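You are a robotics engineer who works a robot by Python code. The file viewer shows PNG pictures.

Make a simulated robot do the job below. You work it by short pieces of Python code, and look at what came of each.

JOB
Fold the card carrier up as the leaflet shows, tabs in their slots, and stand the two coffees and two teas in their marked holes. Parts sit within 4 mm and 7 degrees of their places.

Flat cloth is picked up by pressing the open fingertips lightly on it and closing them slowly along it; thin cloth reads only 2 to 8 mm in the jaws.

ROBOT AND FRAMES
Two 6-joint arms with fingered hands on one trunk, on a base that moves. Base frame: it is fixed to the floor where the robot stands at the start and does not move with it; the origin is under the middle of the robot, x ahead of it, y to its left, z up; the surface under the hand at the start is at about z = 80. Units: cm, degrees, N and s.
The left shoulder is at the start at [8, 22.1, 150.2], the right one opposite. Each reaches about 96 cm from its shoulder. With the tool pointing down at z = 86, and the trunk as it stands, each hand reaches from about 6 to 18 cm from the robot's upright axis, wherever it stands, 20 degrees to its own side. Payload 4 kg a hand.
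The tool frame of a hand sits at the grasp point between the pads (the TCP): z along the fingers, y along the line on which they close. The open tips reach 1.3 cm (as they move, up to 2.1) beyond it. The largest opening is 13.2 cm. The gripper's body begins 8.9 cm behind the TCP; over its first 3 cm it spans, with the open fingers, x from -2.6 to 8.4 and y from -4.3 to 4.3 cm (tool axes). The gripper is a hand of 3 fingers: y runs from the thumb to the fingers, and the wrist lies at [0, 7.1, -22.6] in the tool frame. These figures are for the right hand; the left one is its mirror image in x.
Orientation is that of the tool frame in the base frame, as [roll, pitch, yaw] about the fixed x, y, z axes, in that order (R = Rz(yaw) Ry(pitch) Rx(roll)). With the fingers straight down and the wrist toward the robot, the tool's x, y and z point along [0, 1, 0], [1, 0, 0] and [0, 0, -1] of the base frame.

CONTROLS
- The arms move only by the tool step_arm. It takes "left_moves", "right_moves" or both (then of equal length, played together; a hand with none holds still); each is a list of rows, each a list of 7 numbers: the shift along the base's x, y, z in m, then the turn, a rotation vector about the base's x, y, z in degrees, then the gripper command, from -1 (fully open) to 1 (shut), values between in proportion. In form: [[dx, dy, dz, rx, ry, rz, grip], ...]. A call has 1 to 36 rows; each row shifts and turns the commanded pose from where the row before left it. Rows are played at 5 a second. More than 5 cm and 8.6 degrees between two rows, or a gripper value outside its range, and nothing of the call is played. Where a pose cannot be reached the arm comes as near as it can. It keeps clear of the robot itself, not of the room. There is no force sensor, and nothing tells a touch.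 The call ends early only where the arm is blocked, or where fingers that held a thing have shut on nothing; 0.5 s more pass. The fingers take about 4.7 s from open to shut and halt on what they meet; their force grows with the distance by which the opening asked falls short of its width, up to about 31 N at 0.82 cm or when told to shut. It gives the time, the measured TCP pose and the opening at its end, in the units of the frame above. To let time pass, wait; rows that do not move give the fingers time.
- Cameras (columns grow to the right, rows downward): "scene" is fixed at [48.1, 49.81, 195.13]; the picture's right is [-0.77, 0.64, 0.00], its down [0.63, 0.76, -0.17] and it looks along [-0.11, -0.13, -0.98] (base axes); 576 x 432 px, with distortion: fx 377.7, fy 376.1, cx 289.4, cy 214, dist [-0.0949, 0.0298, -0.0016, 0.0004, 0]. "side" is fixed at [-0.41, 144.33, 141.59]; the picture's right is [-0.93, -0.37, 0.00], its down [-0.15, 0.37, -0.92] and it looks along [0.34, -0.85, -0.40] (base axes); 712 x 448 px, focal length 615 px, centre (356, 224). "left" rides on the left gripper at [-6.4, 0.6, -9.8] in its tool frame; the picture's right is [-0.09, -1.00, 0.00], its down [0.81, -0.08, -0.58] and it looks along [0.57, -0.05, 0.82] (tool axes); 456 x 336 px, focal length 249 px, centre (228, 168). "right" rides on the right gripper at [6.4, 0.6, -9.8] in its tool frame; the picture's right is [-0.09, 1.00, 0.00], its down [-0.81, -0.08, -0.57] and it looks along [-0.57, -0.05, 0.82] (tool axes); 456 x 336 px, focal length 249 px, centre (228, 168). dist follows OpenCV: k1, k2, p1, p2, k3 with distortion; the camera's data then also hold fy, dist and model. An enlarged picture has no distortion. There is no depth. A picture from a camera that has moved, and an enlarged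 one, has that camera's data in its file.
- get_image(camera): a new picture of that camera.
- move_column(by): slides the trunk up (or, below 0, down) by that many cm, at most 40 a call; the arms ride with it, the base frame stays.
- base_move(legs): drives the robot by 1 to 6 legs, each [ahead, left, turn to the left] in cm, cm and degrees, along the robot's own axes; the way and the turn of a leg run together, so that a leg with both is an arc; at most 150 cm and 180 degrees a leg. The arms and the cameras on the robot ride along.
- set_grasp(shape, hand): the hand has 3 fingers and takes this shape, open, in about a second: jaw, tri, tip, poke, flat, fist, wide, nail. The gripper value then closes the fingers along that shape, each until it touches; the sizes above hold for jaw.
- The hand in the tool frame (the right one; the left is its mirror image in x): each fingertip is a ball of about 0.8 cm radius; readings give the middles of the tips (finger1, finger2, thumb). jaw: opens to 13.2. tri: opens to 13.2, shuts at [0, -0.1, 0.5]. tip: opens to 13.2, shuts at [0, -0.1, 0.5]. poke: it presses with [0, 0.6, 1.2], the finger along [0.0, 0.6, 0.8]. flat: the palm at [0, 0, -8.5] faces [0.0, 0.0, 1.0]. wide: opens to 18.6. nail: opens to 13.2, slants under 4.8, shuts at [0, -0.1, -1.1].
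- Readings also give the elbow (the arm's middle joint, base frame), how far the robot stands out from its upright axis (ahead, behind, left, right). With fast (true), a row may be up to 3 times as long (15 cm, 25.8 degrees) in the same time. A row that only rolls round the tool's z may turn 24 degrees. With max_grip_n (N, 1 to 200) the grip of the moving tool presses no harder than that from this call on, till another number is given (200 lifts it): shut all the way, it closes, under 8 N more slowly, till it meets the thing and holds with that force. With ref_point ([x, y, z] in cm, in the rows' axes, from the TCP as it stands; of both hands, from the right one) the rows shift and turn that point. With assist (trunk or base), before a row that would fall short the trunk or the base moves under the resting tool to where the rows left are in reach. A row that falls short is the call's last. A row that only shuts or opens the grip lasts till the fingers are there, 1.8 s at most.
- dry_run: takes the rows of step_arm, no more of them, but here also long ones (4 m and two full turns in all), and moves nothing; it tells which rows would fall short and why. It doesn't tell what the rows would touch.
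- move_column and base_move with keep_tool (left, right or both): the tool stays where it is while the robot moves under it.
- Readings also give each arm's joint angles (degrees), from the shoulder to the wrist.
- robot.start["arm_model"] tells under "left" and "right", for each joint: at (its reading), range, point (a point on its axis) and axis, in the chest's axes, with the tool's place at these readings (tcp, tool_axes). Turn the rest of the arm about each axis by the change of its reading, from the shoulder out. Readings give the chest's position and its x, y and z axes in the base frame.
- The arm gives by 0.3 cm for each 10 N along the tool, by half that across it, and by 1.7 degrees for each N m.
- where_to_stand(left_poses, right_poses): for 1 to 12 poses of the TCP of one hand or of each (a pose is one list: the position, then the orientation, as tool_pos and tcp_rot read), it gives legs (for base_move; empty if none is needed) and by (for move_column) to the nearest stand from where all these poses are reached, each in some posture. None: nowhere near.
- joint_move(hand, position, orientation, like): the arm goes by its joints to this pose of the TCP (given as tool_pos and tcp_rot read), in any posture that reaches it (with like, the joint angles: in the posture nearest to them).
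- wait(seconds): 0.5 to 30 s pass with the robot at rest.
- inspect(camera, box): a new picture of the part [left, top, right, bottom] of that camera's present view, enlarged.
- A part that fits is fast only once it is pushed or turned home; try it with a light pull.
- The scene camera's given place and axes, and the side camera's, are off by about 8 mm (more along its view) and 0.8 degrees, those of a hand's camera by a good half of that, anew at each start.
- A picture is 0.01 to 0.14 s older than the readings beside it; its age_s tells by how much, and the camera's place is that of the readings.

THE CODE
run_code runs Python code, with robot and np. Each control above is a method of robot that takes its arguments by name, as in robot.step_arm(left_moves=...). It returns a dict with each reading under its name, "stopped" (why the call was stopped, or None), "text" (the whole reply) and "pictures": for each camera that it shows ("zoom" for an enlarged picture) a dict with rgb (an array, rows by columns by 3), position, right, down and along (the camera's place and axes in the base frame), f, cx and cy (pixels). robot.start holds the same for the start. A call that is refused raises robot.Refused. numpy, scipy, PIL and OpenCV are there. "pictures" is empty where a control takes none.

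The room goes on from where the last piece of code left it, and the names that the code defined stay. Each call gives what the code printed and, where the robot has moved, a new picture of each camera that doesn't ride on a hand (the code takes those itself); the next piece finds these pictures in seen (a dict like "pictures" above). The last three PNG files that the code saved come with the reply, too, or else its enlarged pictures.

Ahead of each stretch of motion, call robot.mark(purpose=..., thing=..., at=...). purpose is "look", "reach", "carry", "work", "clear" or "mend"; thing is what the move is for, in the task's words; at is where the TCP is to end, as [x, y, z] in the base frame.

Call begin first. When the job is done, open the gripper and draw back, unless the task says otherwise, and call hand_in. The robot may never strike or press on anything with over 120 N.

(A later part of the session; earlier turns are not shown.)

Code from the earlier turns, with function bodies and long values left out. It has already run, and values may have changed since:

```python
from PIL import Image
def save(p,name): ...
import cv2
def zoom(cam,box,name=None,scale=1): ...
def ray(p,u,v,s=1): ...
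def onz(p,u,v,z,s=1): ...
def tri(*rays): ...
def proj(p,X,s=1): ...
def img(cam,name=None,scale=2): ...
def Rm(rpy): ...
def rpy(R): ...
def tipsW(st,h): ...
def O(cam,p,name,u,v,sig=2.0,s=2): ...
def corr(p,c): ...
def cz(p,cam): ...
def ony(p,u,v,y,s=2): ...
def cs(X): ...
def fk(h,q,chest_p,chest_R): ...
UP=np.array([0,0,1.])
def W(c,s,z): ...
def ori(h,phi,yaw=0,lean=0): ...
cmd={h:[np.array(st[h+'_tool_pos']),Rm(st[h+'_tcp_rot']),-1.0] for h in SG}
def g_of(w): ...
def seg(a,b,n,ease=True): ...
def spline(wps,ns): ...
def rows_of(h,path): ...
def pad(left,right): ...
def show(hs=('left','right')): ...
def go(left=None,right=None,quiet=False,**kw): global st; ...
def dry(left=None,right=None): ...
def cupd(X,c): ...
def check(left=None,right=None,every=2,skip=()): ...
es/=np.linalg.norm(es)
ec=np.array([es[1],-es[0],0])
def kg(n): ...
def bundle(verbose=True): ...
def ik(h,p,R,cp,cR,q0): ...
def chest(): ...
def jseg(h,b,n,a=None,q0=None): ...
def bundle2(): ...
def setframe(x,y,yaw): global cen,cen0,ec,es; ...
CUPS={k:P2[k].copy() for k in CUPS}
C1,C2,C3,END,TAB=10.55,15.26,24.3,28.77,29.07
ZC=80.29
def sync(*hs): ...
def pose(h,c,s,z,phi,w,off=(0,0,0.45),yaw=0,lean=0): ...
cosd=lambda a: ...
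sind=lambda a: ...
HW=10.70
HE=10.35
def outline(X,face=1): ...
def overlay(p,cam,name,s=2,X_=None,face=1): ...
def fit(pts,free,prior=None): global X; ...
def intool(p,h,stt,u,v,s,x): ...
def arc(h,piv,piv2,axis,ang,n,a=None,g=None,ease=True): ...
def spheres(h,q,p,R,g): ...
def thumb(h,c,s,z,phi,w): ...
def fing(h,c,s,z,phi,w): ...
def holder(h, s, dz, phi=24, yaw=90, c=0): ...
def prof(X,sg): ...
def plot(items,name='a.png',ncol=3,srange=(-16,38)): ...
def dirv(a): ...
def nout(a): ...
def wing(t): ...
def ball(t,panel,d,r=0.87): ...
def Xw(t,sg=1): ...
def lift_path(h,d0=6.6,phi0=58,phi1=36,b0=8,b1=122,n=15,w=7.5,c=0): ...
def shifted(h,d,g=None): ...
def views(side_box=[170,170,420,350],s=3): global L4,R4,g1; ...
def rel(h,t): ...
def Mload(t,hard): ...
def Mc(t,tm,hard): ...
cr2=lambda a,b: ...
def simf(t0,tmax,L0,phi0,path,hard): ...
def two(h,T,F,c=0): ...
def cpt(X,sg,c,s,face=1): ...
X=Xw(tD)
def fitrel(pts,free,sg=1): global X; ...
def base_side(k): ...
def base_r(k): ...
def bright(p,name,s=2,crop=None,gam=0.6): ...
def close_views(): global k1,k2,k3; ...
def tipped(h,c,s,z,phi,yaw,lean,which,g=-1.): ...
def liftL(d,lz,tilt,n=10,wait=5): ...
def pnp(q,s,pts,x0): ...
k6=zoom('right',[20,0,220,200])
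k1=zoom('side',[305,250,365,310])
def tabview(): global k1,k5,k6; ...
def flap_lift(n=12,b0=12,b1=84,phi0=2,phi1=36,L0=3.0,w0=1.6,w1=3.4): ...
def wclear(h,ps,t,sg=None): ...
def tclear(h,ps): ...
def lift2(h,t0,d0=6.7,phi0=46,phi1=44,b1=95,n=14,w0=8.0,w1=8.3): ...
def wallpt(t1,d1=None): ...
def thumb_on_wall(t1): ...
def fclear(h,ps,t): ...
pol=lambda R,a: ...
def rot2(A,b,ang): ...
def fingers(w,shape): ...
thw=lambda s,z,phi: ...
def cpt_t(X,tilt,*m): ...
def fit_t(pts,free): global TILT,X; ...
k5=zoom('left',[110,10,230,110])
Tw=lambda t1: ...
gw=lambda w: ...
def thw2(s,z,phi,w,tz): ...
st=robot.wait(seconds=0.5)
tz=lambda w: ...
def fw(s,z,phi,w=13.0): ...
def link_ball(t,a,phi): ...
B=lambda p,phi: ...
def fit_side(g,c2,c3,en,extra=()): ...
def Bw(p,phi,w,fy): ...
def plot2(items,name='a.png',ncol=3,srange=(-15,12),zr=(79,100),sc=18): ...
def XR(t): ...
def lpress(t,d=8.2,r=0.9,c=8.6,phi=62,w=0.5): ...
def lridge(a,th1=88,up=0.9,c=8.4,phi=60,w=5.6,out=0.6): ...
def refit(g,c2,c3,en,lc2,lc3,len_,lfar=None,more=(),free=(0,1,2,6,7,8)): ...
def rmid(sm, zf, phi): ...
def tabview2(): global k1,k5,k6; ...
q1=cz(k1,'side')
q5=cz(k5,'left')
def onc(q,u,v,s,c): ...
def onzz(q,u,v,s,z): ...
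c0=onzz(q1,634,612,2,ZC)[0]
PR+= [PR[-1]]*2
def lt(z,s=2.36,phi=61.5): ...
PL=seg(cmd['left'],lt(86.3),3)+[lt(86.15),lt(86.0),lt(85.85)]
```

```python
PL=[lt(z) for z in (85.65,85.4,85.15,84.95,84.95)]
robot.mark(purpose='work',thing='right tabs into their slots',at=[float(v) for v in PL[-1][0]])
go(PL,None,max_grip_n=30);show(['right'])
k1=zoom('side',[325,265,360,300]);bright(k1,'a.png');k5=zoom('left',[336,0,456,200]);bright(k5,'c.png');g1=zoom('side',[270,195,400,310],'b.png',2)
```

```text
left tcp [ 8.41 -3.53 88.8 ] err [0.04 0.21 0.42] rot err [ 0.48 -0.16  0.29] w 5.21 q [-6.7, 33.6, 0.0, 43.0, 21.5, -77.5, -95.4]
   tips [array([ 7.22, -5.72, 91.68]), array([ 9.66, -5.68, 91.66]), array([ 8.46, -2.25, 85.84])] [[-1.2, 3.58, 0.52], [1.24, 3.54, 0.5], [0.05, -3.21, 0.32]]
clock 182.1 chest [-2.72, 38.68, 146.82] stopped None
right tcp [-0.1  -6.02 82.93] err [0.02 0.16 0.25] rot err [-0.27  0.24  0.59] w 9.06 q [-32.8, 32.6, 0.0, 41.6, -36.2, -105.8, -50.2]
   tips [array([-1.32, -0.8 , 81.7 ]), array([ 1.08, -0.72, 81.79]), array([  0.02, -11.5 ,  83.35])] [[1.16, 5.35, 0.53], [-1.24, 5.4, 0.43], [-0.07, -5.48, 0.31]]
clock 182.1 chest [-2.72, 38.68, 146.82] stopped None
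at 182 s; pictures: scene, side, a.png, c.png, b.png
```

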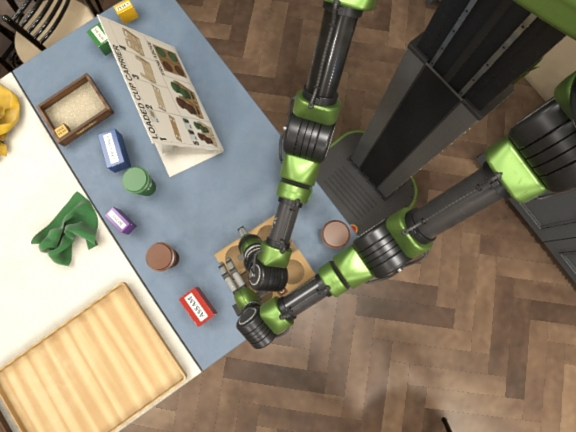

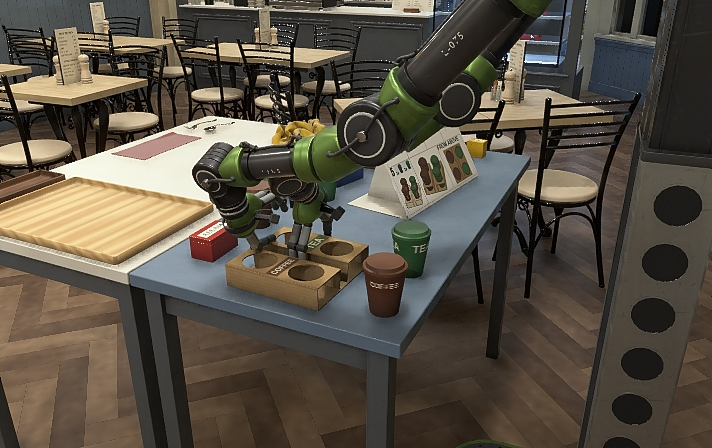

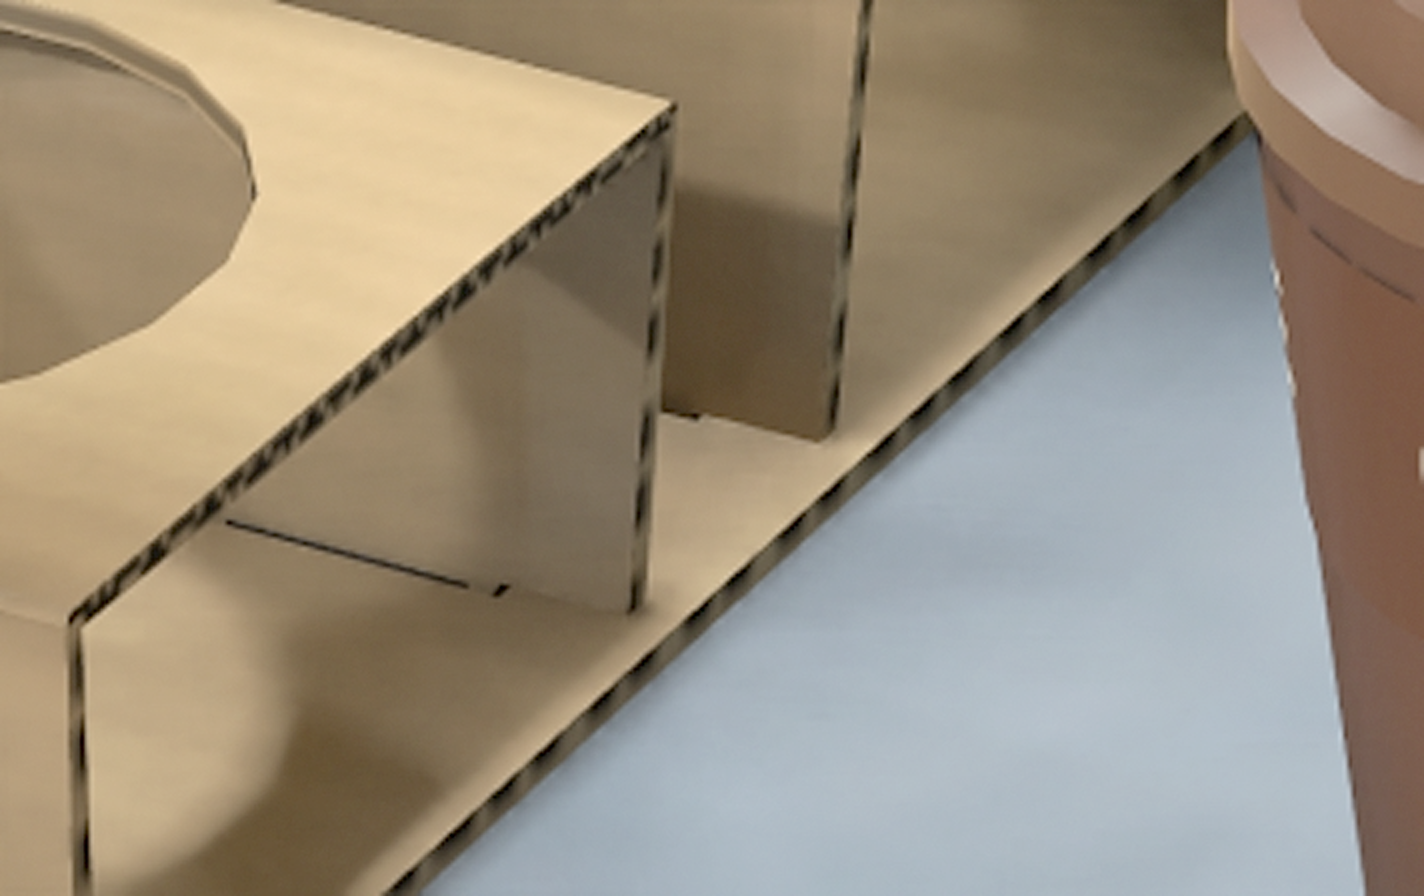

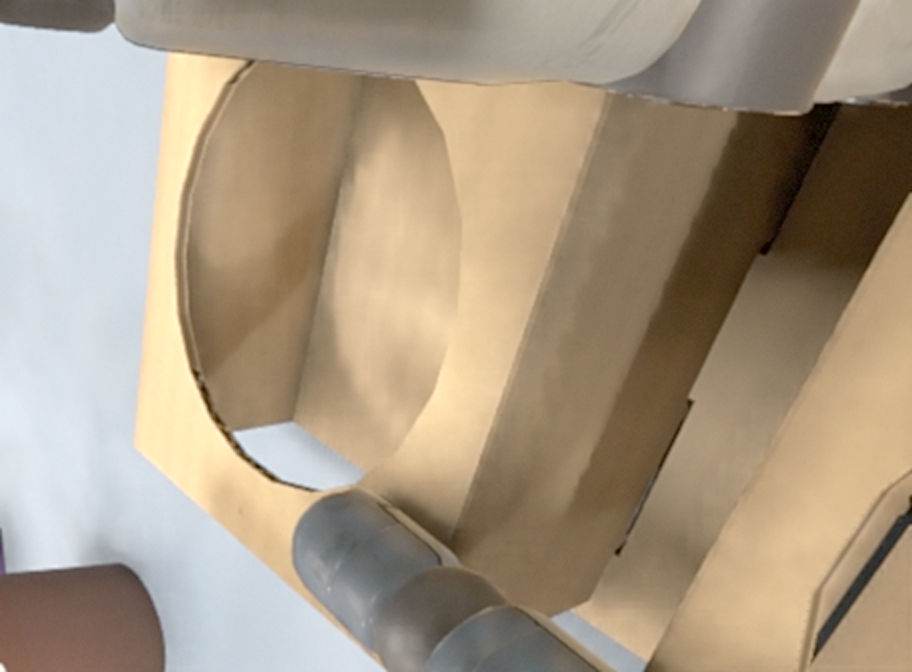

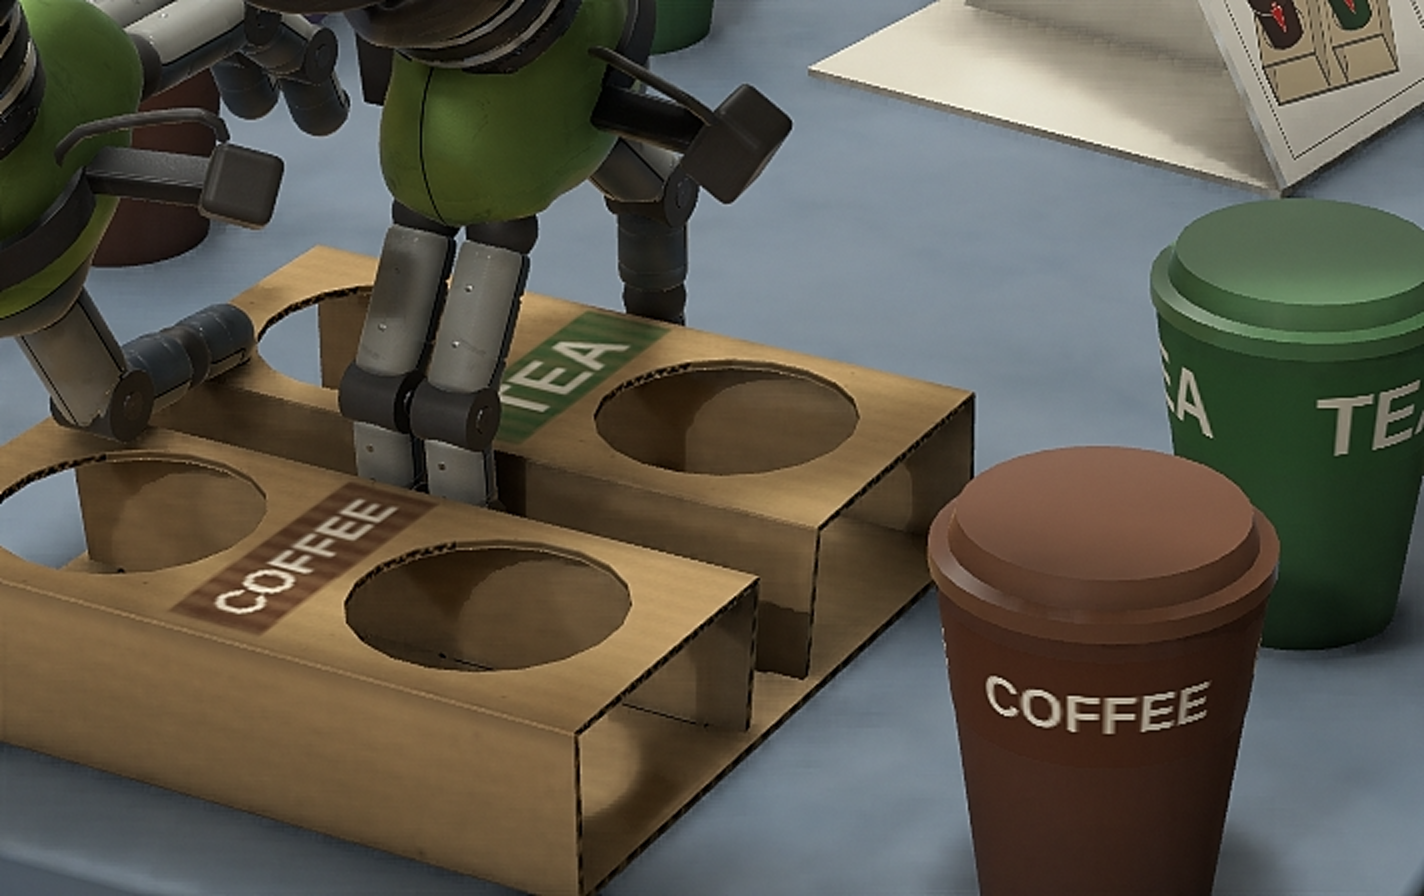

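```python
PR=[shifted('right',np.zeros(3),gw(10.1))]
print(wclear('right',PR[0],X[3:6],1))
robot.mark(purpose='clear',thing='right sleeve of the card carrier',at=[float(v) for v in lt(86.3)[0]])
go(None,PR)
PL=[lt(z) for z in (85.4,85.9,86.25)]
go(PL,None)
k1=zoom('side',[325,265,360,300]);bright(k1,'a.png');k5=zoom('left',[336,0,456,200]);bright(k5,'c.png');g1=zoom('side',[270,195,400,310],'b.png',2)
```

```text
(np.float64(0.48), 'mid', 3, np.float64(0.23))
right tcp [-0.06 -6.14 82.75] err [0.05 0.04 0.07] rot err [-0.28  0.14  0.49] w 9.96 q [-32.7, 32.9, 0.0, 41.0, -36.1, -105.5, -50.1]
   tips [array([-1.32, -0.4 , 81.56]), array([ 1.11, -0.36, 81.46]), array([ -0.02, -12.12,  83.12])] [[1.21, 5.86, 0.42], [-1.22, 5.89, 0.51], [0.01, -5.98, 0.42]]
clock 184.3 chest [-2.89, 38.61, 146.73] stopped None
left tcp [ 8.41 -3.99 90.2 ] err [-0.02 -0.25  0.52] rot err [-0.15 -0.38  0.48] w 6.59 q [-6.7, 32.5, 0.0, 47.0, 21.9, -80.0, -94.4]
   tips [array([ 7.21, -6.16, 93.09]), array([ 9.65, -6.1 , 93.08]), array([ 8.42, -2.11, 85.88])] [[-1.2, 3.58, 0.52], [1.24, 3.54, 0.5], [-0.01, -4.7, 0.4]]
clock 185.5 chest [-2.58, 38.52, 146.62] stopped None
at 186 s; pictures: scene, side, a.png, c.png, b.png
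```

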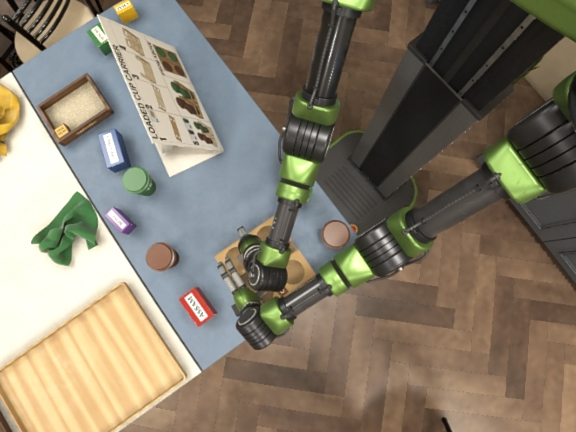

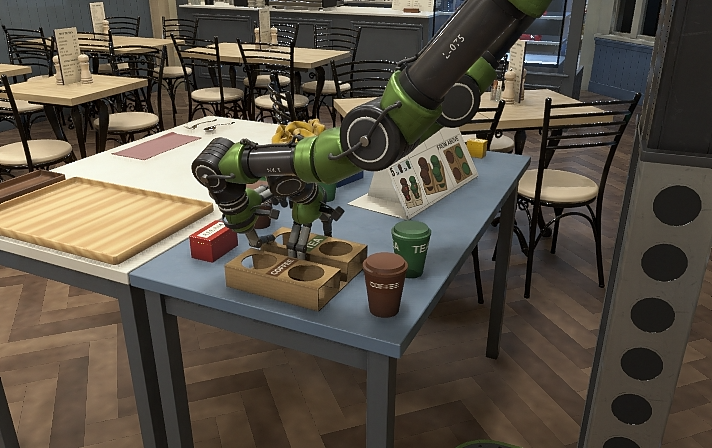

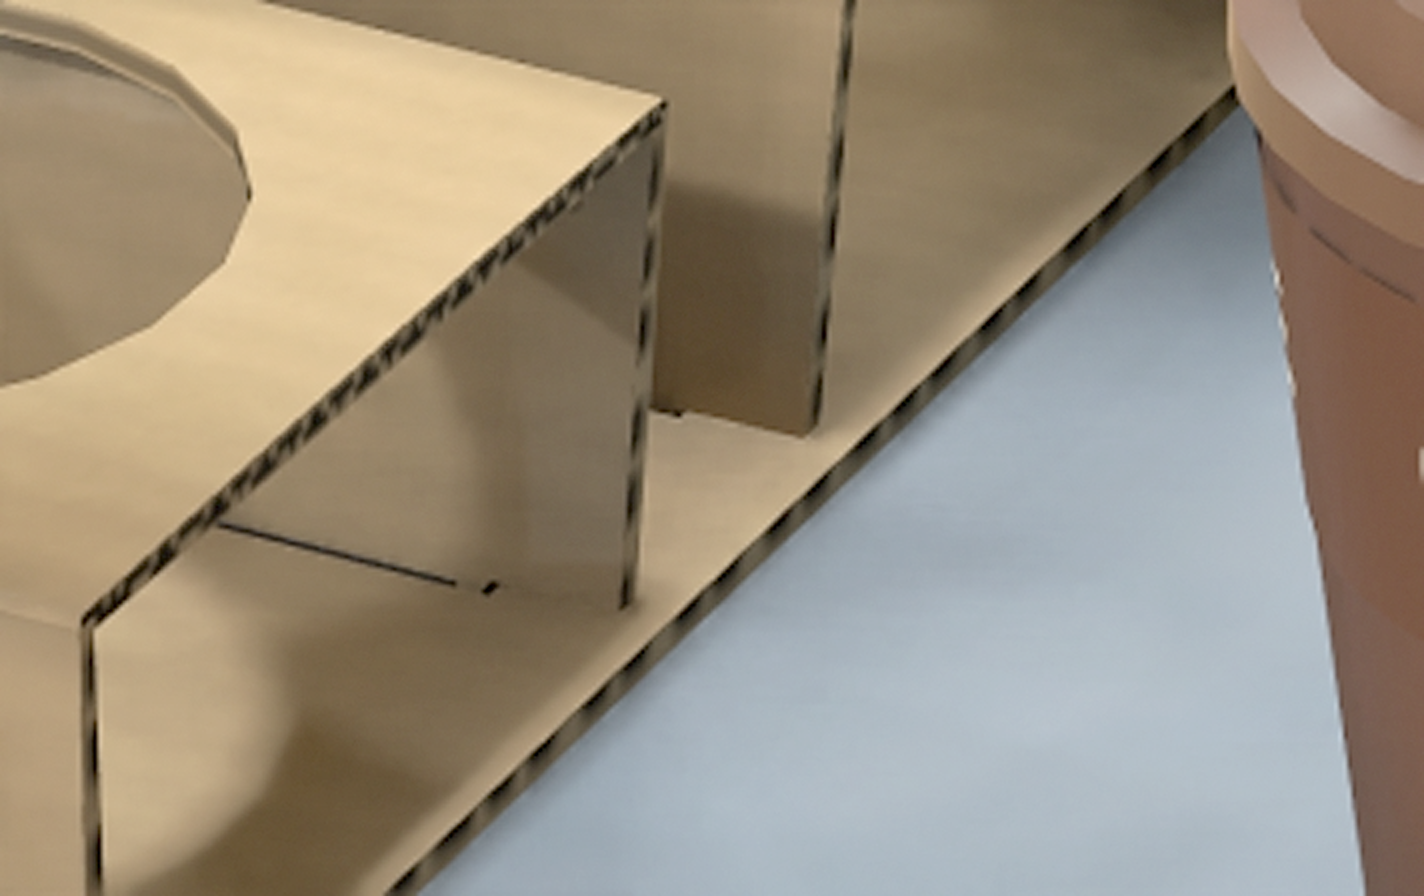

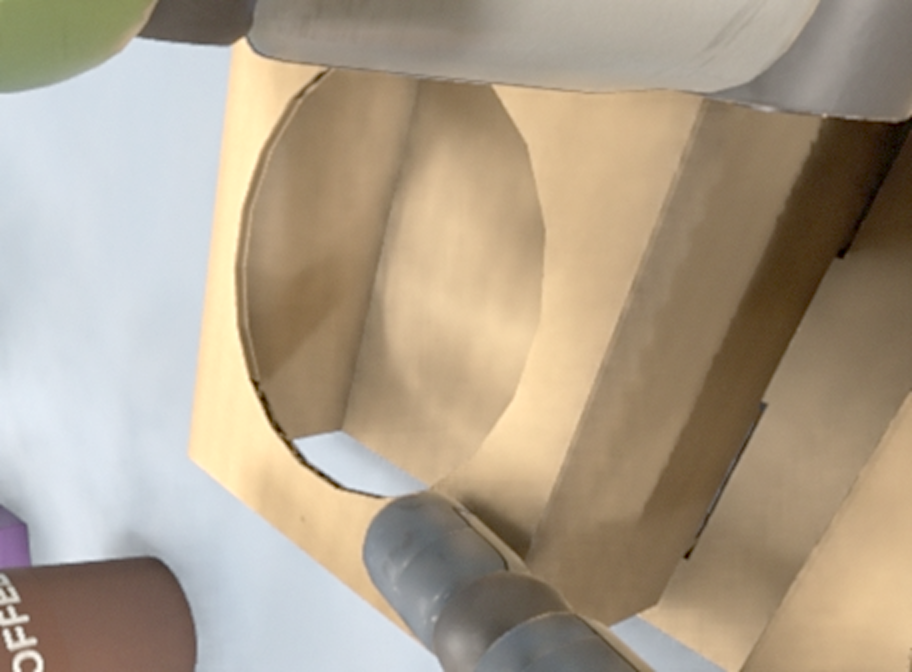

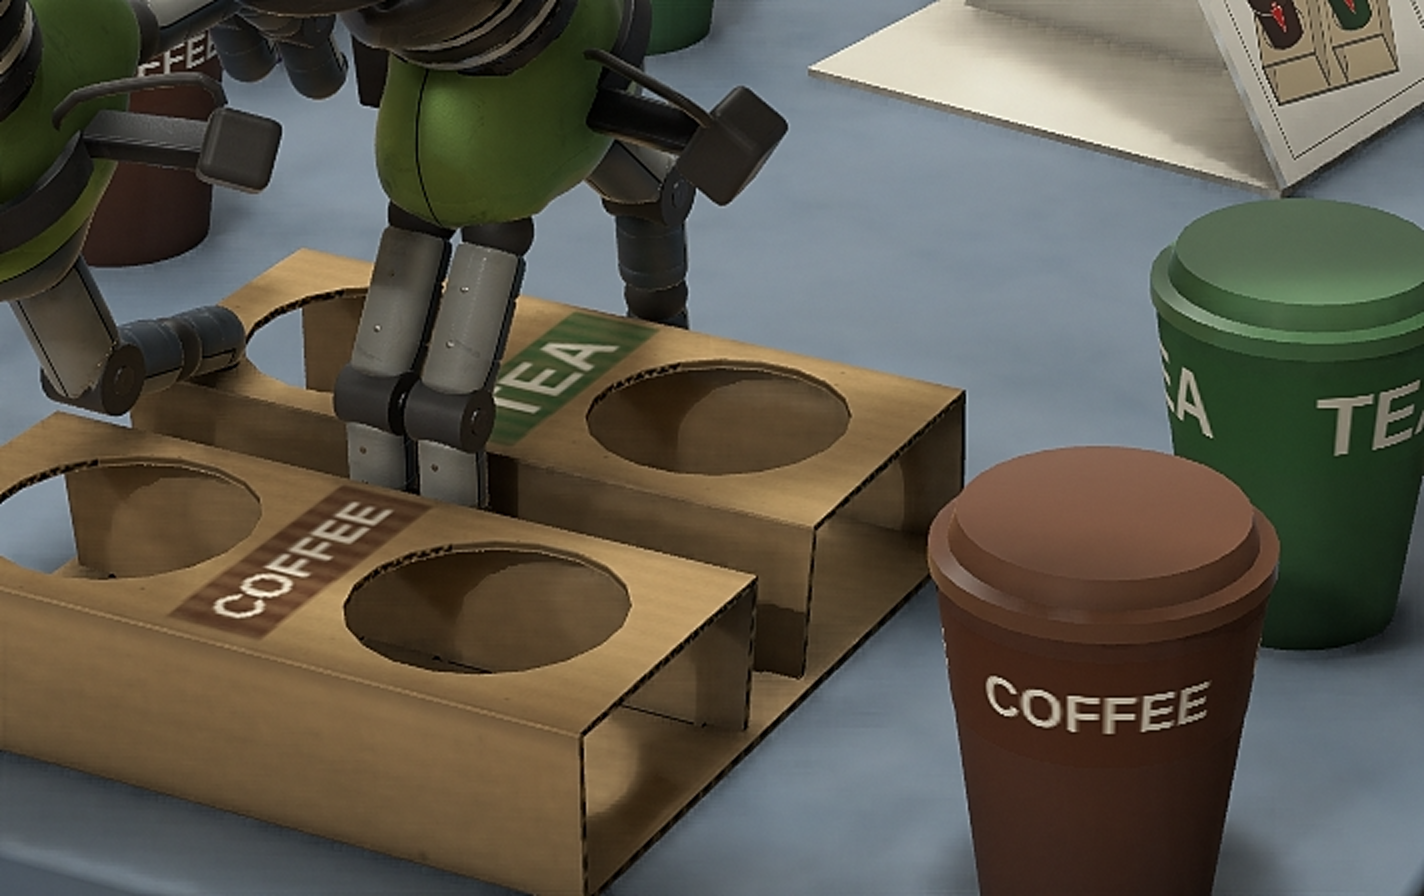

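```python
PL=[lt(z) for z in (86.8,87.4,87.9)]
robot.mark(purpose='clear',thing='right sleeve of the card carrier',at=[float(v) for v in PL[-1][0]])
go(PL,None);show(['right'])
k1=zoom('side',[325,265,360,300]);bright(k1,'a.png');L4=img('left');bright(L4,'c.png');g1=zoom('side',[215,195,400,320],'b.png',2)
```

```text
left tcp [ 8.37 -3.68 91.22] err [-0.02  0.06 -0.11] rot err [ 0.07 -0.21  0.29] w 5.67 q [-6.7, 31.1, 0.0, 51.7, 21.6, -83.0, -93.2]
   tips [array([ 7.17, -5.86, 94.11]), array([ 9.61, -5.81, 94.09]), array([ 8.33, -2.2 , 87.63])] [[-1.2, 3.58, 0.52], [1.24, 3.54, 0.5], [-0.05, -3.86, 0.41]]
clock 187.3 chest [-2.45, 38.55, 146.61] stopped None
right tcp [ 0.14 -6.04 82.69] err [0.26 0.11 0.01] rot err [-0.28  0.14  0.49] w 9.96 q [-32.8, 32.5, 0.0, 41.8, -36.1, -105.8, -50.2]
   tips [array([-1.12, -0.3 , 81.5 ]), array([ 1.31, -0.26, 81.4 ]), array([  0.18, -12.02,  83.06])] [[1.21, 5.86, 0.42], [-1.22, 5.89, 0.51], [0.01, -5.98, 0.42]]
clock 187.3 chest [-2.45, 38.55, 146.61] stopped None
at 187 s; pictures: scene, side, a.png, c.png, b.png
```

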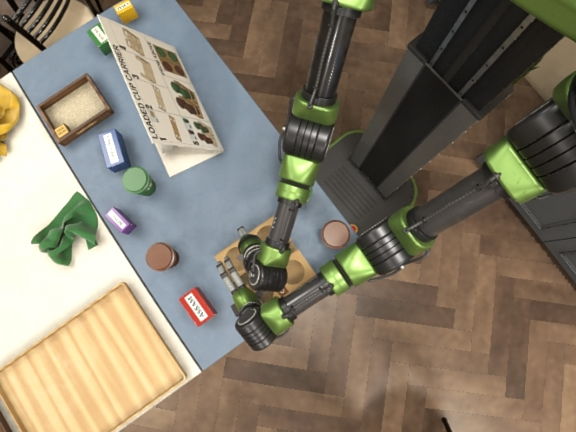

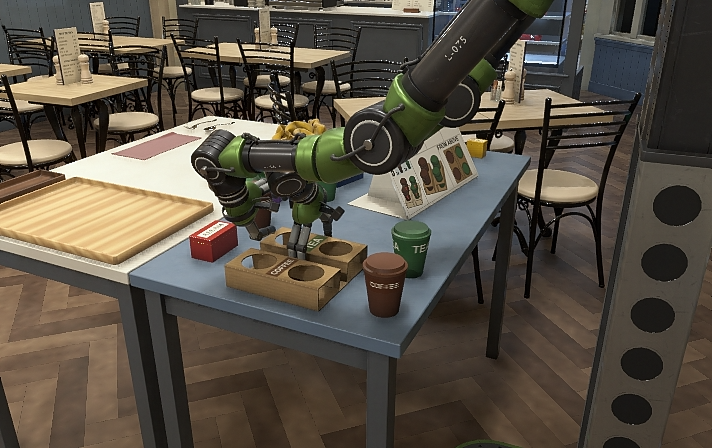

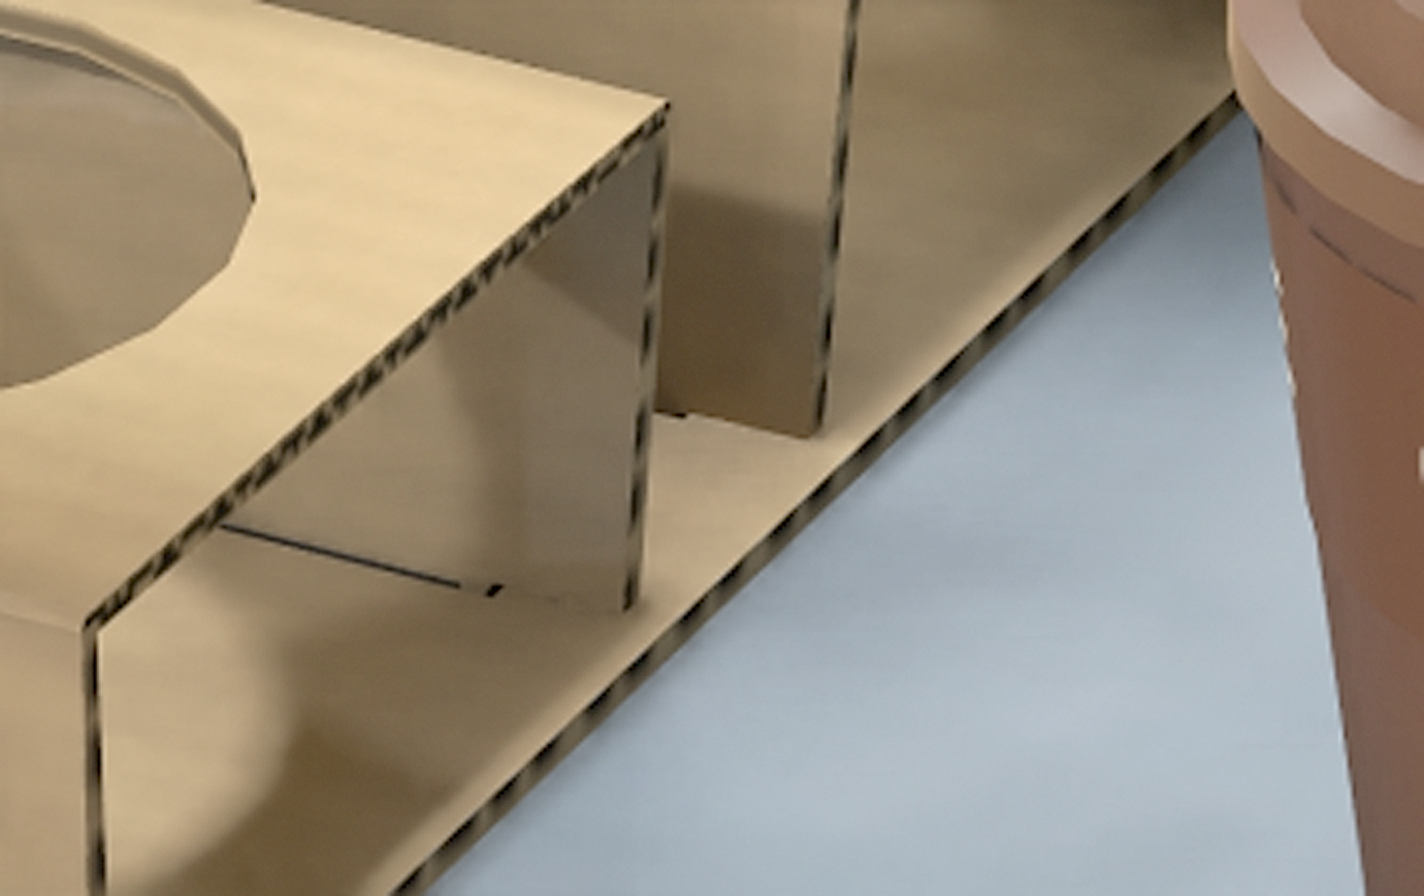

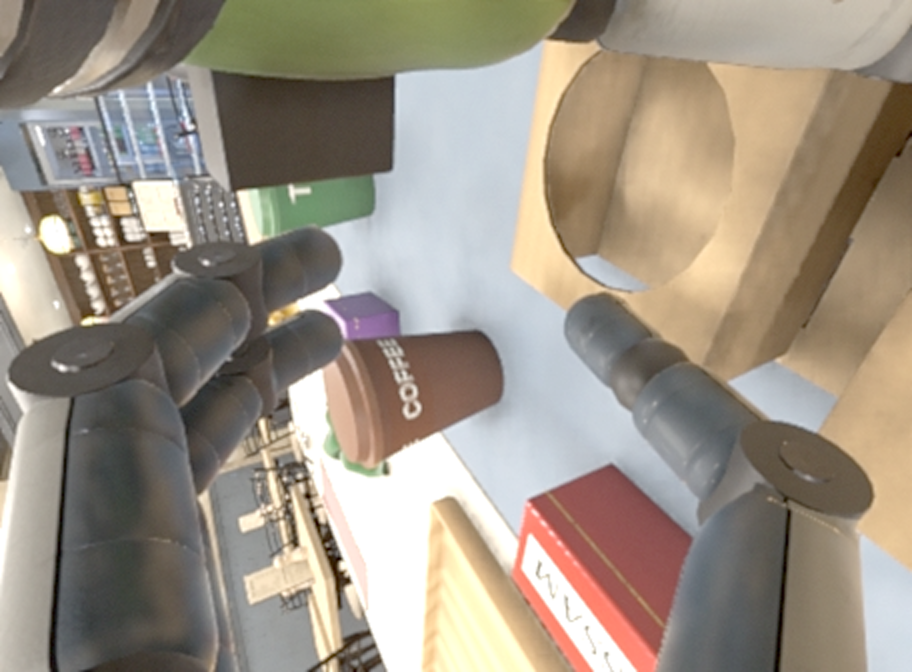

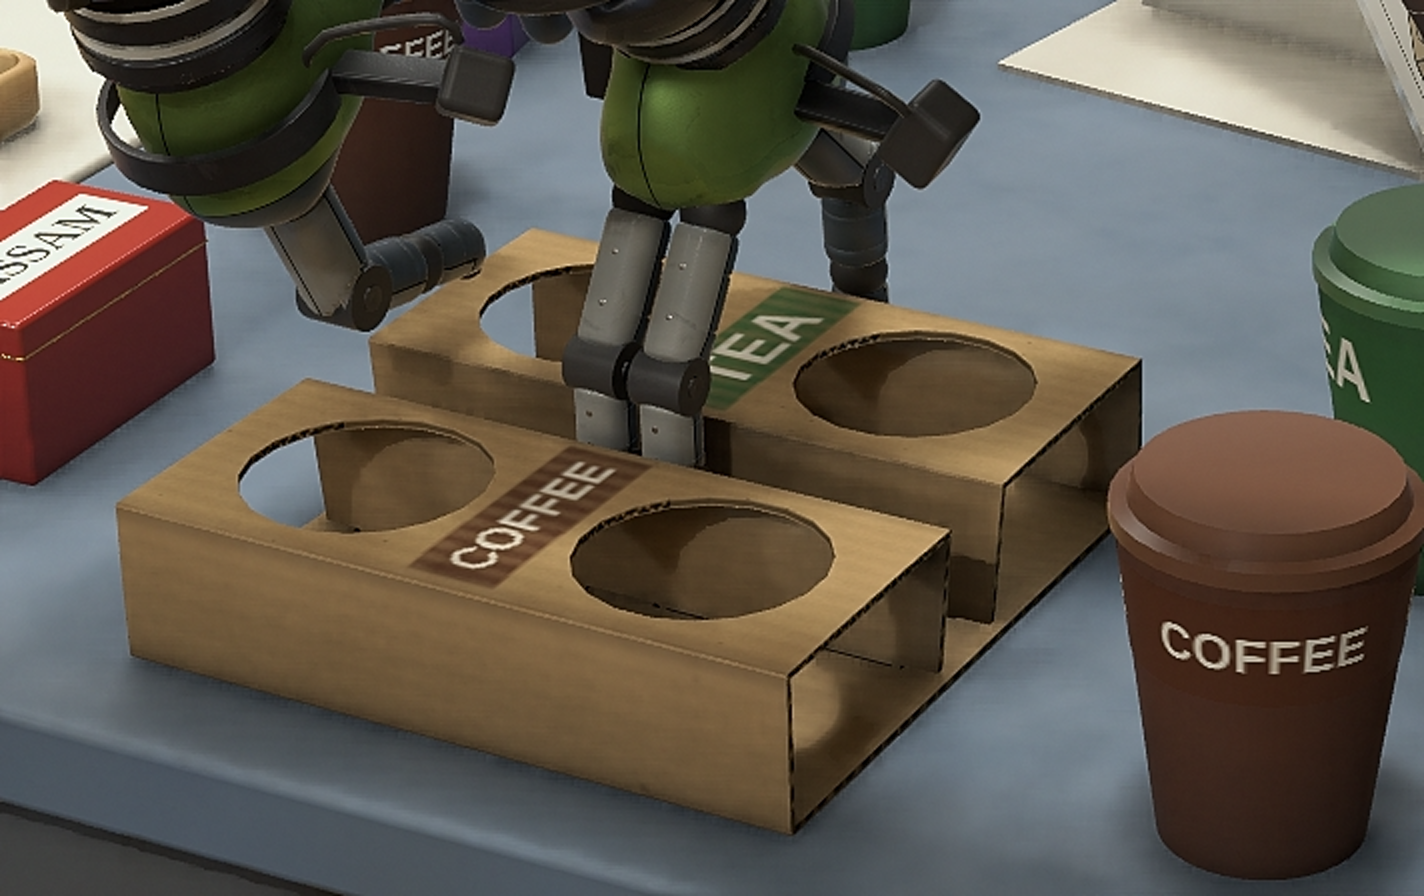

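```python
pts=[(g1,'side',2,uv,m) for uv,m in (((1141,361),(-1,-HW,C2,0)),((1003,487),(-1,-HW,C3,0)),((994,623),(-1,-HE,END,0)),((790,679),(1,-HW,C2,0)),((948,533),(1,-HW,C3,0)),((940,671),(1,-HE,END,0)),((305,381),(1,HW,C3,0)),((118,507),(1,HW,C2,0)),((793,833),(1,-HW,C1,0)),((131,655),(1,HW,C1,0)),((370,342),(-1,HW,C3,0)),((531,231),(-1,HW,C2,0)))]
fitrel(pts,range(9),-1);print('moved',cs(np.r_[X[:2],0]));setframe(*X[:3]);show(['right'])
def holes(): return {(sg,k):cpt(X,sg,k*5.49,19.8,-1) for sg in(1,-1) for k in(1,-1)}
H=holes();print(H);print(CUPS)
print([ (j['range']) for j in robot.start['arm_model']['right']['joints']] if 'joints' in robot.start['arm_model']['right'] else robot.start['arm_model']['right'].keys())
```

```text
X [51.25 43.04 -4.97 89.4  90.6  89.49 87.26 93.41 90.26] off [ 0.   -0.   -0.06] res [0.04 0.01 0.01 0.04 0.04 0.   0.03 0.03 0.03 0.02 0.01 0.02]
c2 [  0.36 -10.26  84.88] c3 [-0.06 -1.23 84.78] tab tip [-0.05 -1.3  80.01]
moved [-0.14  0.51  0.  ]
right tcp [-0.02 -6.55 82.69] err [0.26 0.11 0.01] rot err [-0.28  0.14  0.49] w 9.96 q [-32.8, 32.5, 0.0, 41.8, -36.1, -105.8, -50.2]
   tips [array([-1.02, -0.76, 81.5 ]), array([ 1.41, -0.83, 81.4 ]), array([ -0.25, -12.53,  83.06])] [[1.21, 5.86, 0.42], [-1.22, 5.89, 0.51], [0.01, -5.98, 0.42]]
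clock 187.3 chest [-2.45, 38.55, 146.61] stopped None
{(1, 1): array([57.24, 48.6 , 85.  ]), (1, -1): array([46.3 , 49.55, 85.  ]), (-1, 1): array([56.18, 36.35, 84.94]), (-1, -1): array([45.24, 37.3 , 84.94])}
{'cofFar': array([72.46, 22.04, 90.21]), 'cofNear': array([30.33, 49.15, 90.48]), 'teaFar': array([64.5 , -0.33, 90.25]), 'teaNear': array([30.13, 32.71, 90.53])}
dict_keys(['at', 'range', 'point', 'axis', 'slides', 'tcp', 'tool_axes'])
at 187 s; pictures: none, as the robot has not moved
```

```python
print(robot.start['arm_model']['right']['range'],robot.start['arm_model']['right']['slides'])
def gv(h,w): return gw(w) if st[h+'_shape']=='wide' else g_of(w)
def cpose(h,xy,z,yaw,lean,w,phi=0):
    R=ori(h,phi,yaw,lean);return [np.array([xy[0],xy[1],z])-R@np.array([0,0.05,0.46]),R,gv(h,w)]
cp,cR=chest()
def tab(h,places,yaws,leans,dz=0):
    for nm,xy in places:
        for yaw in yaws:
            for lean in leans:
                o=[]
                for z in (87.7,95):
                    p=cpose(h,xy,z,yaw,lean,9);q=np.array(st[h+'_joint angles'])
                    for w in seg(cmd[h],p,4): q,e=ik(h,w[0],w[1],cp+[0,0,dz],cR,q)
                    o.append((q.round(0).astype(int).tolist(),round(float(e),1)))
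                print(h,nm,yaw,lean,o)
tab('left',[('cofNear',CUPS['cofNear']),('LN',H[1,-1]),('teaNear',CUPS['teaNear']),('RN',H[-1,-1])],[0,45],[0,15,30])
tab('right',[('cofFar',CUPS['cofFar']),('LF',H[1,1]),('teaFar',CUPS['teaFar']),('RF',H[-1,1]),('teaNear',CUPS['teaNear']),('RN',H[-1,-1])],[0,45],[0,15,30])
```

```text
[[-107.0, 107.0], [-66.0, 124.0], [0.0, 0.0], [2.0, 147.0], [-164.0, 164.0], [-115.0, 115.0], [-172.0, 172.0]] [False, False, False, False, False, False, False]
left cofNear 0 0 [([-36, -13, 0, 111, -37, -115, -70], 1.0), ([-33, -15, 0, 123, -39, -115, -79], 4.7)]
left cofNear 0 15 [([-44, -19, 0, 116, -41, -110, -55], 0.0), ([-42, -20, 0, 127, -44, -115, -64], 1.3)]
left cofNear 0 30 [([-54, -25, 0, 116, -47, -104, -36], 0.0), ([-54, -25, 0, 128, -50, -112, -46], 0.0)]
left cofNear 45 0 [([-39, -20, 0, 118, -39, -89, -103], 0.0), ([-39, -18, 0, 129, -40, -99, -111], 0.0)]
left cofNear 45 15 [([-48, -27, 0, 119, -51, -83, -85], 0.0), ([-48, -27, 0, 131, -50, -90, -94], 0.0)]
left cofNear 45 30 [([-60, -31, 0, 116, -65, -83, -63], 0.0), ([-60, -33, 0, 128, -64, -88, -74], 0.0)]
left LN 0 0 [([-24, 9, 0, 88, -40, -108, -80], 0.0), ([-24, 10, 0, 99, -42, -115, -88], 0.9)]
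left LN 0 15 [([-27, 0, 0, 98, -43, -99, -69], 0.0), ([-27, 2, 0, 108, -45, -108, -78], 0.0)]
left LN 0 30 [([-31, -7, 0, 102, -48, -89, -55], 0.0), ([-31, -7, 0, 113, -49, -97, -64], 0.0)]
left LN 45 0 [([-24, 1, 0, 98, -36, -81, -116], 0.0), ([-24, 2, 0, 109, -35, -91, -123], 0.0)]
left LN 45 15 [([-27, -8, 0, 104, -45, -69, -103], 0.0), ([-27, -6, 0, 115, -42, -78, -112], 0.0)]
left LN 45 30 [([-31, -14, 0, 104, -60, -60, -83], 0.0), ([-31, -14, 0, 116, -55, -66, -94], 0.0)]
left teaNear 0 0 [([-53, 3, 0, 91, -29, -115, -52], 5.4), ([-51, -1, 0, 104, -32, -115, -59], 9.8)]
left teaNear 0 15 [([-60, -2, 0, 97, -36, -115, -41], 3.0), ([-58, -5, 0, 109, -39, -115, -49], 6.9)]
left teaNear 0 30 [([-69, -4, 0, 98, -44, -115, -27], 1.2), ([-66, -7, 0, 110, -48, -115, -37], 4.5)]
left teaNear 45 0 [([-59, -1, 0, 100, -41, -103, -89], 0.0), ([-59, 1, 0, 111, -43, -112, -97], 0.0)]
left teaNear 45 15 [([-67, -5, 0, 102, -52, -100, -77], 0.0), ([-67, -4, 0, 113, -54, -107, -87], 0.0)]
left teaNear 45 30 [([-75, -8, 0, 99, -64, -99, -63], 0.0), ([-75, -8, 0, 111, -66, -105, -74], 0.0)]
left RN 0 0 [([-38, 18, 0, 77, -36, -114, -67], 0.0), ([-36, 17, 0, 87, -39, -115, -74], 4.0)]
left RN 0 15 [([-42, 10, 0, 86, -42, -108, -57], 0.0), ([-41, 10, 0, 97, -45, -115, -65], 0.6)]
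left RN 0 30 [([-47, 3, 0, 91, -48, -101, -44], 0.0), ([-47, 4, 0, 102, -51, -108, -53], 0.0)]
left RN 45 0 [([-39, 9, 0, 88, -39, -89, -103], 0.0), ([-39, 11, 0, 99, -40, -98, -111], 0.0)]
left RN 45 15 [([-44, 2, 0, 94, -50, -81, -91], 0.0), ([-44, 3, 0, 105, -49, -89, -100], 0.0)]
left RN 45 30 [([-49, -4, 0, 94, -63, -76, -74], 0.0), ([-49, -4, 0, 106, -61, -82, -85], 0.0)]
right cofFar 0 0 [([-10, 56, 0, 12, -39, -78, -63], 4.4), ([-11, 62, 0, 12, -38, -85, -67], 1.9)]
right cofFar 0 15 [([-12, 54, 0, 12, -45, -72, -51], 0.7), ([-12, 45, 0, 43, -42, -88, -66], 0.0)]
right cofFar 0 30 [([-14, 36, 0, 42, -50, -73, -47], 0.0), ([-14, 33, 0, 60, -47, -83, -58], 0.0)]
right cofFar 45 0 [([-10, 55, 0, 12, -44, -53, -97], 0.6), ([-10, 46, 0, 43, -36, -70, -113], 0.0)]
right cofFar 45 15 [([-12, 35, 0, 45, -49, -55, -94], 0.0), ([-12, 33, 0, 62, -43, -64, -106], 0.0)]
right cofFar 45 30 [([-13, 26, 0, 54, -64, -49, -78], 0.0), ([-13, 24, 0, 70, -55, -56, -92], 0.0)]
right LF 0 0 [([-37, 55, 0, 12, -29, -94, -43], 2.0), ([-37, 53, 0, 28, -30, -108, -51], 0.0)]
right LF 0 15 [([-41, 45, 0, 30, -37, -97, -36], 0.0), ([-41, 40, 0, 52, -39, -110, -47], 0.0)]
right LF 0 30 [([-45, 35, 0, 44, -45, -96, -27], 0.0), ([-45, 32, 0, 62, -48, -106, -38], 0.0)]
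right LF 45 0 [([-39, 41, 0, 39, -41, -81, -84], 0.0), ([-39, 38, 0, 56, -40, -92, -94], 0.0)]
right LF 45 15 [([-43, 32, 0, 52, -52, -80, -75], 0.0), ([-43, 30, 0, 67, -51, -89, -86], 0.0)]
right LF 45 30 [([-47, 26, 0, 54, -65, -79, -62], 0.0), ([-47, 24, 0, 70, -63, -85, -74], 0.0)]
right teaFar 0 0 [([9, 41, 0, 38, -41, -79, -86], 0.0), ([9, 38, 0, 56, -40, -91, -96], 0.0)]
right teaFar 0 15 [([10, 27, 0, 61, -40, -74, -83], 0.0), ([10, 27, 0, 74, -39, -84, -91], 0.0)]
right teaFar 0 30 [([10, 17, 0, 72, -43, -63, -73], 0.0), ([10, 17, 0, 84, -39, -73, -82], 0.0)]
right teaFar 45 0 [([12, 29, 0, 59, -28, -58, -133], 0.0), ([12, 29, 0, 72, -25, -69, -139], 0.0)]
right teaFar 45 15 [([12, 19, 0, 71, -30, -47, -126], 0.0), ([12, 19, 0, 84, -26, -57, -134], 0.0)]
right teaFar 45 30 [([13, 11, 0, 76, -40, -32, -111], 0.0), ([13, 11, 0, 89, -30, -42, -123], 0.0)]
right RF 0 0 [([-28, 34, 0, 50, -34, -106, -61], 0.0), ([-28, 33, 0, 63, -37, -115, -69], 0.8)]
right RF 0 15 [([-31, 24, 0, 65, -41, -103, -53], 0.0), ([-31, 24, 0, 78, -43, -112, -61], 0.0)]
right RF 0 30 [([-35, 17, 0, 73, -48, -97, -42], 0.0), ([-35, 17, 0, 85, -50, -105, -51], 0.0)]
right RF 45 0 [([-29, 23, 0, 68, -39, -84, -100], 0.0), ([-29, 24, 0, 80, -39, -93, -107], 0.0)]
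right RF 45 15 [([-33, 16, 0, 76, -50, -78, -89], 0.0), ([-33, 16, 0, 88, -49, -86, -98], 0.0)]
right RF 45 30 [([-37, 10, 0, 78, -63, -73, -73], 0.0), ([-37, 9, 0, 91, -61, -79, -84], 0.0)]
right teaNear 0 0 [([-39, -10, 0, 106, -31, -115, -56], 4.8), ([-36, -14, 0, 118, -33, -115, -64], 8.7)]
right teaNear 0 15 [([-49, -14, 0, 110, -37, -115, -43], 2.4), ([-45, -17, 0, 122, -40, -115, -52], 5.9)]
right teaNear 0 30 [([-59, -17, 0, 109, -44, -115, -27], 1.0), ([-56, -20, 0, 122, -47, -115, -37], 3.9)]
right teaNear 45 0 [([-47, -13, 0, 112, -41, -102, -91], 0.0), ([-47, -11, 0, 123, -43, -111, -99], 0.0)]
right teaNear 45 15 [([-57, -18, 0, 113, -52, -99, -76], 0.0), ([-57, -17, 0, 124, -54, -106, -86], 0.0)]
right teaNear 45 30 [([-68, -21, 0, 109, -63, -101, -60], 0.0), ([-68, -21, 0, 121, -66, -106, -71], 0.0)]
right RN 0 0 [([-34, 17, 0, 76, -34, -115, -60], 1.5), ([-33, 15, 0, 87, -36, -115, -68], 6.1)]
right RN 0 15 [([-40, 10, 0, 86, -40, -113, -50], 0.0), ([-38, 9, 0, 97, -43, -115, -59], 2.9)]
right RN 0 30 [([-45, 4, 0, 89, -48, -107, -38], 0.0), ([-45, 5, 0, 101, -51, -115, -48], 0.0)]
right RN 45 0 [([-37, 9, 0, 89, -40, -94, -97], 0.0), ([-37, 10, 0, 99, -41, -103, -105], 0.0)]
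right RN 45 15 [([-42, 3, 0, 93, -51, -88, -85], 0.0), ([-42, 4, 0, 104, -51, -95, -95], 0.0)]
right RN 45 30 [([-48, -2, 0, 92, -64, -84, -70], 0.0), ([-48, -2, 0, 104, -63, -90, -81], 0.0)]
at 187 s; pictures: none, as the robot has not moved
```

```python
WO=10.1
def cardclear(h,ps):
    best=(9,)
    for c_,r,nm in spheres(h,st[h+'_joint angles'],*ps):
        if nm in('elbow','fore','wrist'):continue
        v=cs(c_)
        for sg in(1,-1):
            d=np.array([abs(v[0])-HW,abs(sg*v[1]-6.15)-4.7,v[2]-85.0]);D=np.linalg.norm(np.maximum(d,0))+min(d.max(),0)-r
            if D<best[0]:best=(round(float(D),1),nm,sg)
    return best
L0=cmd['left']
A1=[L0[0]+es*7+UP*2-ec*1.0,ori('left',48,8),g_of(6.8)]
A2=[W(-7,9,96),ori('left',22,33),g_of(8.6)]
A3=cpose('left',CUPS['cofNear'],93.5,55,0,WO)
PL=spline([L0,A1,A2,A3],[5,7,8])
R0=cmd['right']
B1=[R0[0]+es*0.4+UP*0.8,ori('right',-7),R0[2]]
B2=[R0[0]+es*0.45+UP*5.5,ori('right',-4),R0[2]]
B3=[W(10,-12,94.5),ori('right',0,30),R0[2]]
B4=cpose('right',CUPS['cofFar'],93.5,65,0,WO)
PR=spline([R0,B1,B2,B3,B4],[2,4,7,7])
check(PL,PR,1);print([cardclear('left',p)[0] for p in PL]);print([cardclear('right',p)[0] for p in PR])
print([(float(wclear('right',p,X[3:6],1)[0]),float(wclear('right',p,X[6:9],-1)[0])) for p in [R0]+PR[:8]])
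dry(PL,PR)
```

```text
{'left ik': (-0.0, 19), 'left leaflet': (33.3, (0, 'dist')), 'left cups': (2.6, (18, 'dist', 'cofNear')), 'right ik': (-0.0, 19), 'right leaflet': (18.6, (17, 'cam')), 'right cups': (2.2, (17, 'dist', 'cofFar')), 'arms': (1.4, (0, 'cam', 'wrist'))}
{'left': array([ -38.,  -21.,    0.,  128.,  -37.,  -90., -117.]), 'right': array([  -9.,   41.,    0.,   48.,  -28.,  -59., -134.])}
[2.2, 2.6, 3.1, 3.6, 4.1, 4.6, 5.3, 5.9, 6.6, 7.3, 8.0, 8.4, 8.4, 8.3, 8.1, 8.0, 8.4, 8.9, 9, 9]
[-0.1, 0.1, 0.1, 0.2, 0.6, 1.7, 2.7, 3.9, 5.1, 6.3, 7.2, 7.9, 8.2, 8.2, 8.1, 8.2, 9.0, 9, 9, 9]
[(0.91, -0.13), (0.75, 0.09), (0.57, 0.32), (0.67, 0.35), (1.03, 0.35), (1.38, 0.85), (2.2, 1.9), (3.23, 2.89), (4.57, 4.02)]
left 20 max step 2.816786527802966 5.131344443635995
right 20 max step 2.8179691505966202 5.000000000000015
every row is in reach
left fingertips at the last pose, as now bent (base frame): [[26.6, 48.3, 93.4], [27.8, 46.2, 93.4], [33.6, 51.0, 93.6]]
right fingertips at the last pose, as now bent (base frame): [[66.8, 23.9, 93.5], [68.0, 26.0, 93.5], [77.7, 19.1, 93.6]]
at 187 s; pictures: scene, side
```

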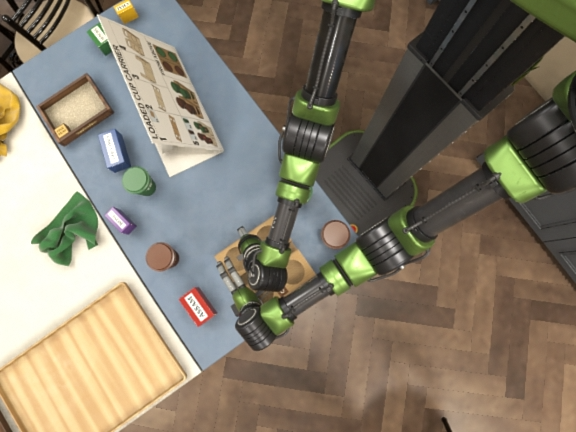

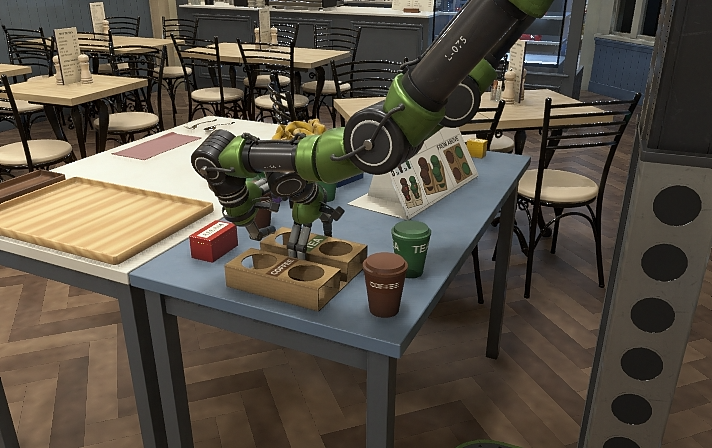

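```python
robot.mark(purpose='reach',thing='the two coffees',at=[float(v) for v in PL[-1][0]])
go(PL,PR)
def circ(c,r,z,n=48): return np.array([[c[0]+r*cosd(t),c[1]+r*sind(t),z] for t in np.linspace(0,360,n+1)])
def ovl(p,cam,name,lines,s=2,card=False,gam=0.75):
    q=cz(p,cam);im=np.clip((np.asarray(p['rgb'])/255.)**gam*265,0,255).astype('uint8');im=cv2.resize(im,None,fx=s,fy=s,interpolation=cv2.INTER_CUBIC).copy()
    for col,ls in (((0,255,255),lines),((255,0,0),outline(X,-1) if card else [])):
        for l in ls:
            for a,b in zip(l[:-1],l[1:]):
                if min((a-q['position'])@q['along'],(b-q['position'])@q['along'])<1: continue
                cv2.line(im,tuple(int(v) for v in proj(q,a,s)*8),tuple(int(v) for v in proj(q,b,s)*8),col,1,cv2.LINE_AA,3)
    Image.fromarray(im).save(name)
def cuplines(c,dz=0): return [circ(c,4.0,89.5+dz),circ(c,2.8,80.07+dz)]
L4=img('left');R4=img('right');g1=zoom('side',[215,170,440,325])
ovl(L4,'left','a.png',cuplines(CUPS['cofNear']),card=True);ovl(R4,'right','b.png',cuplines(CUPS['cofFar']),card=True);ovl(g1,'side','c.png',sum([cuplines(c) for c in CUPS.values()],[]),card=True)
```

```text
left tcp [-21.28   4.21  94.01] err [ 0.04 -0.09  0.05] rot err [-0.25 -0.37  0.17] w 10.15 q [-38.7, -20.8, 0.0, 127.7, -37.1, -89.7, -116.4]
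   tips [array([-26.81,   1.76,  93.37]), array([-25.31,  -0.12,  93.52]), array([-16.46,   7.56,  93.63])] [[-1.18, 5.93, 0.61], [1.22, 5.79, 0.48], [0.04, -5.87, 0.4]]
right tcp [ 23.25 -19.04  94.01] err [0.26 0.04 0.05] rot err [ 0.16 -0.32  0.37] w 9.96 q [-8.6, 41.4, 0.0, 47.7, -27.7, -58.5, -133.5]
   tips [array([ 17.42, -17.69,  93.56]), array([ 18.4 , -15.47,  93.49]), array([ 28.68, -21.54,  93.61])] [[1.21, 5.86, 0.42], [-1.22, 5.89, 0.51], [0.01, -5.98, 0.42]]
clock 191.9 chest [-2.47, 38.59, 146.71] stopped None
at 192 s; pictures: scene, side, a.png, b.png, c.png
```

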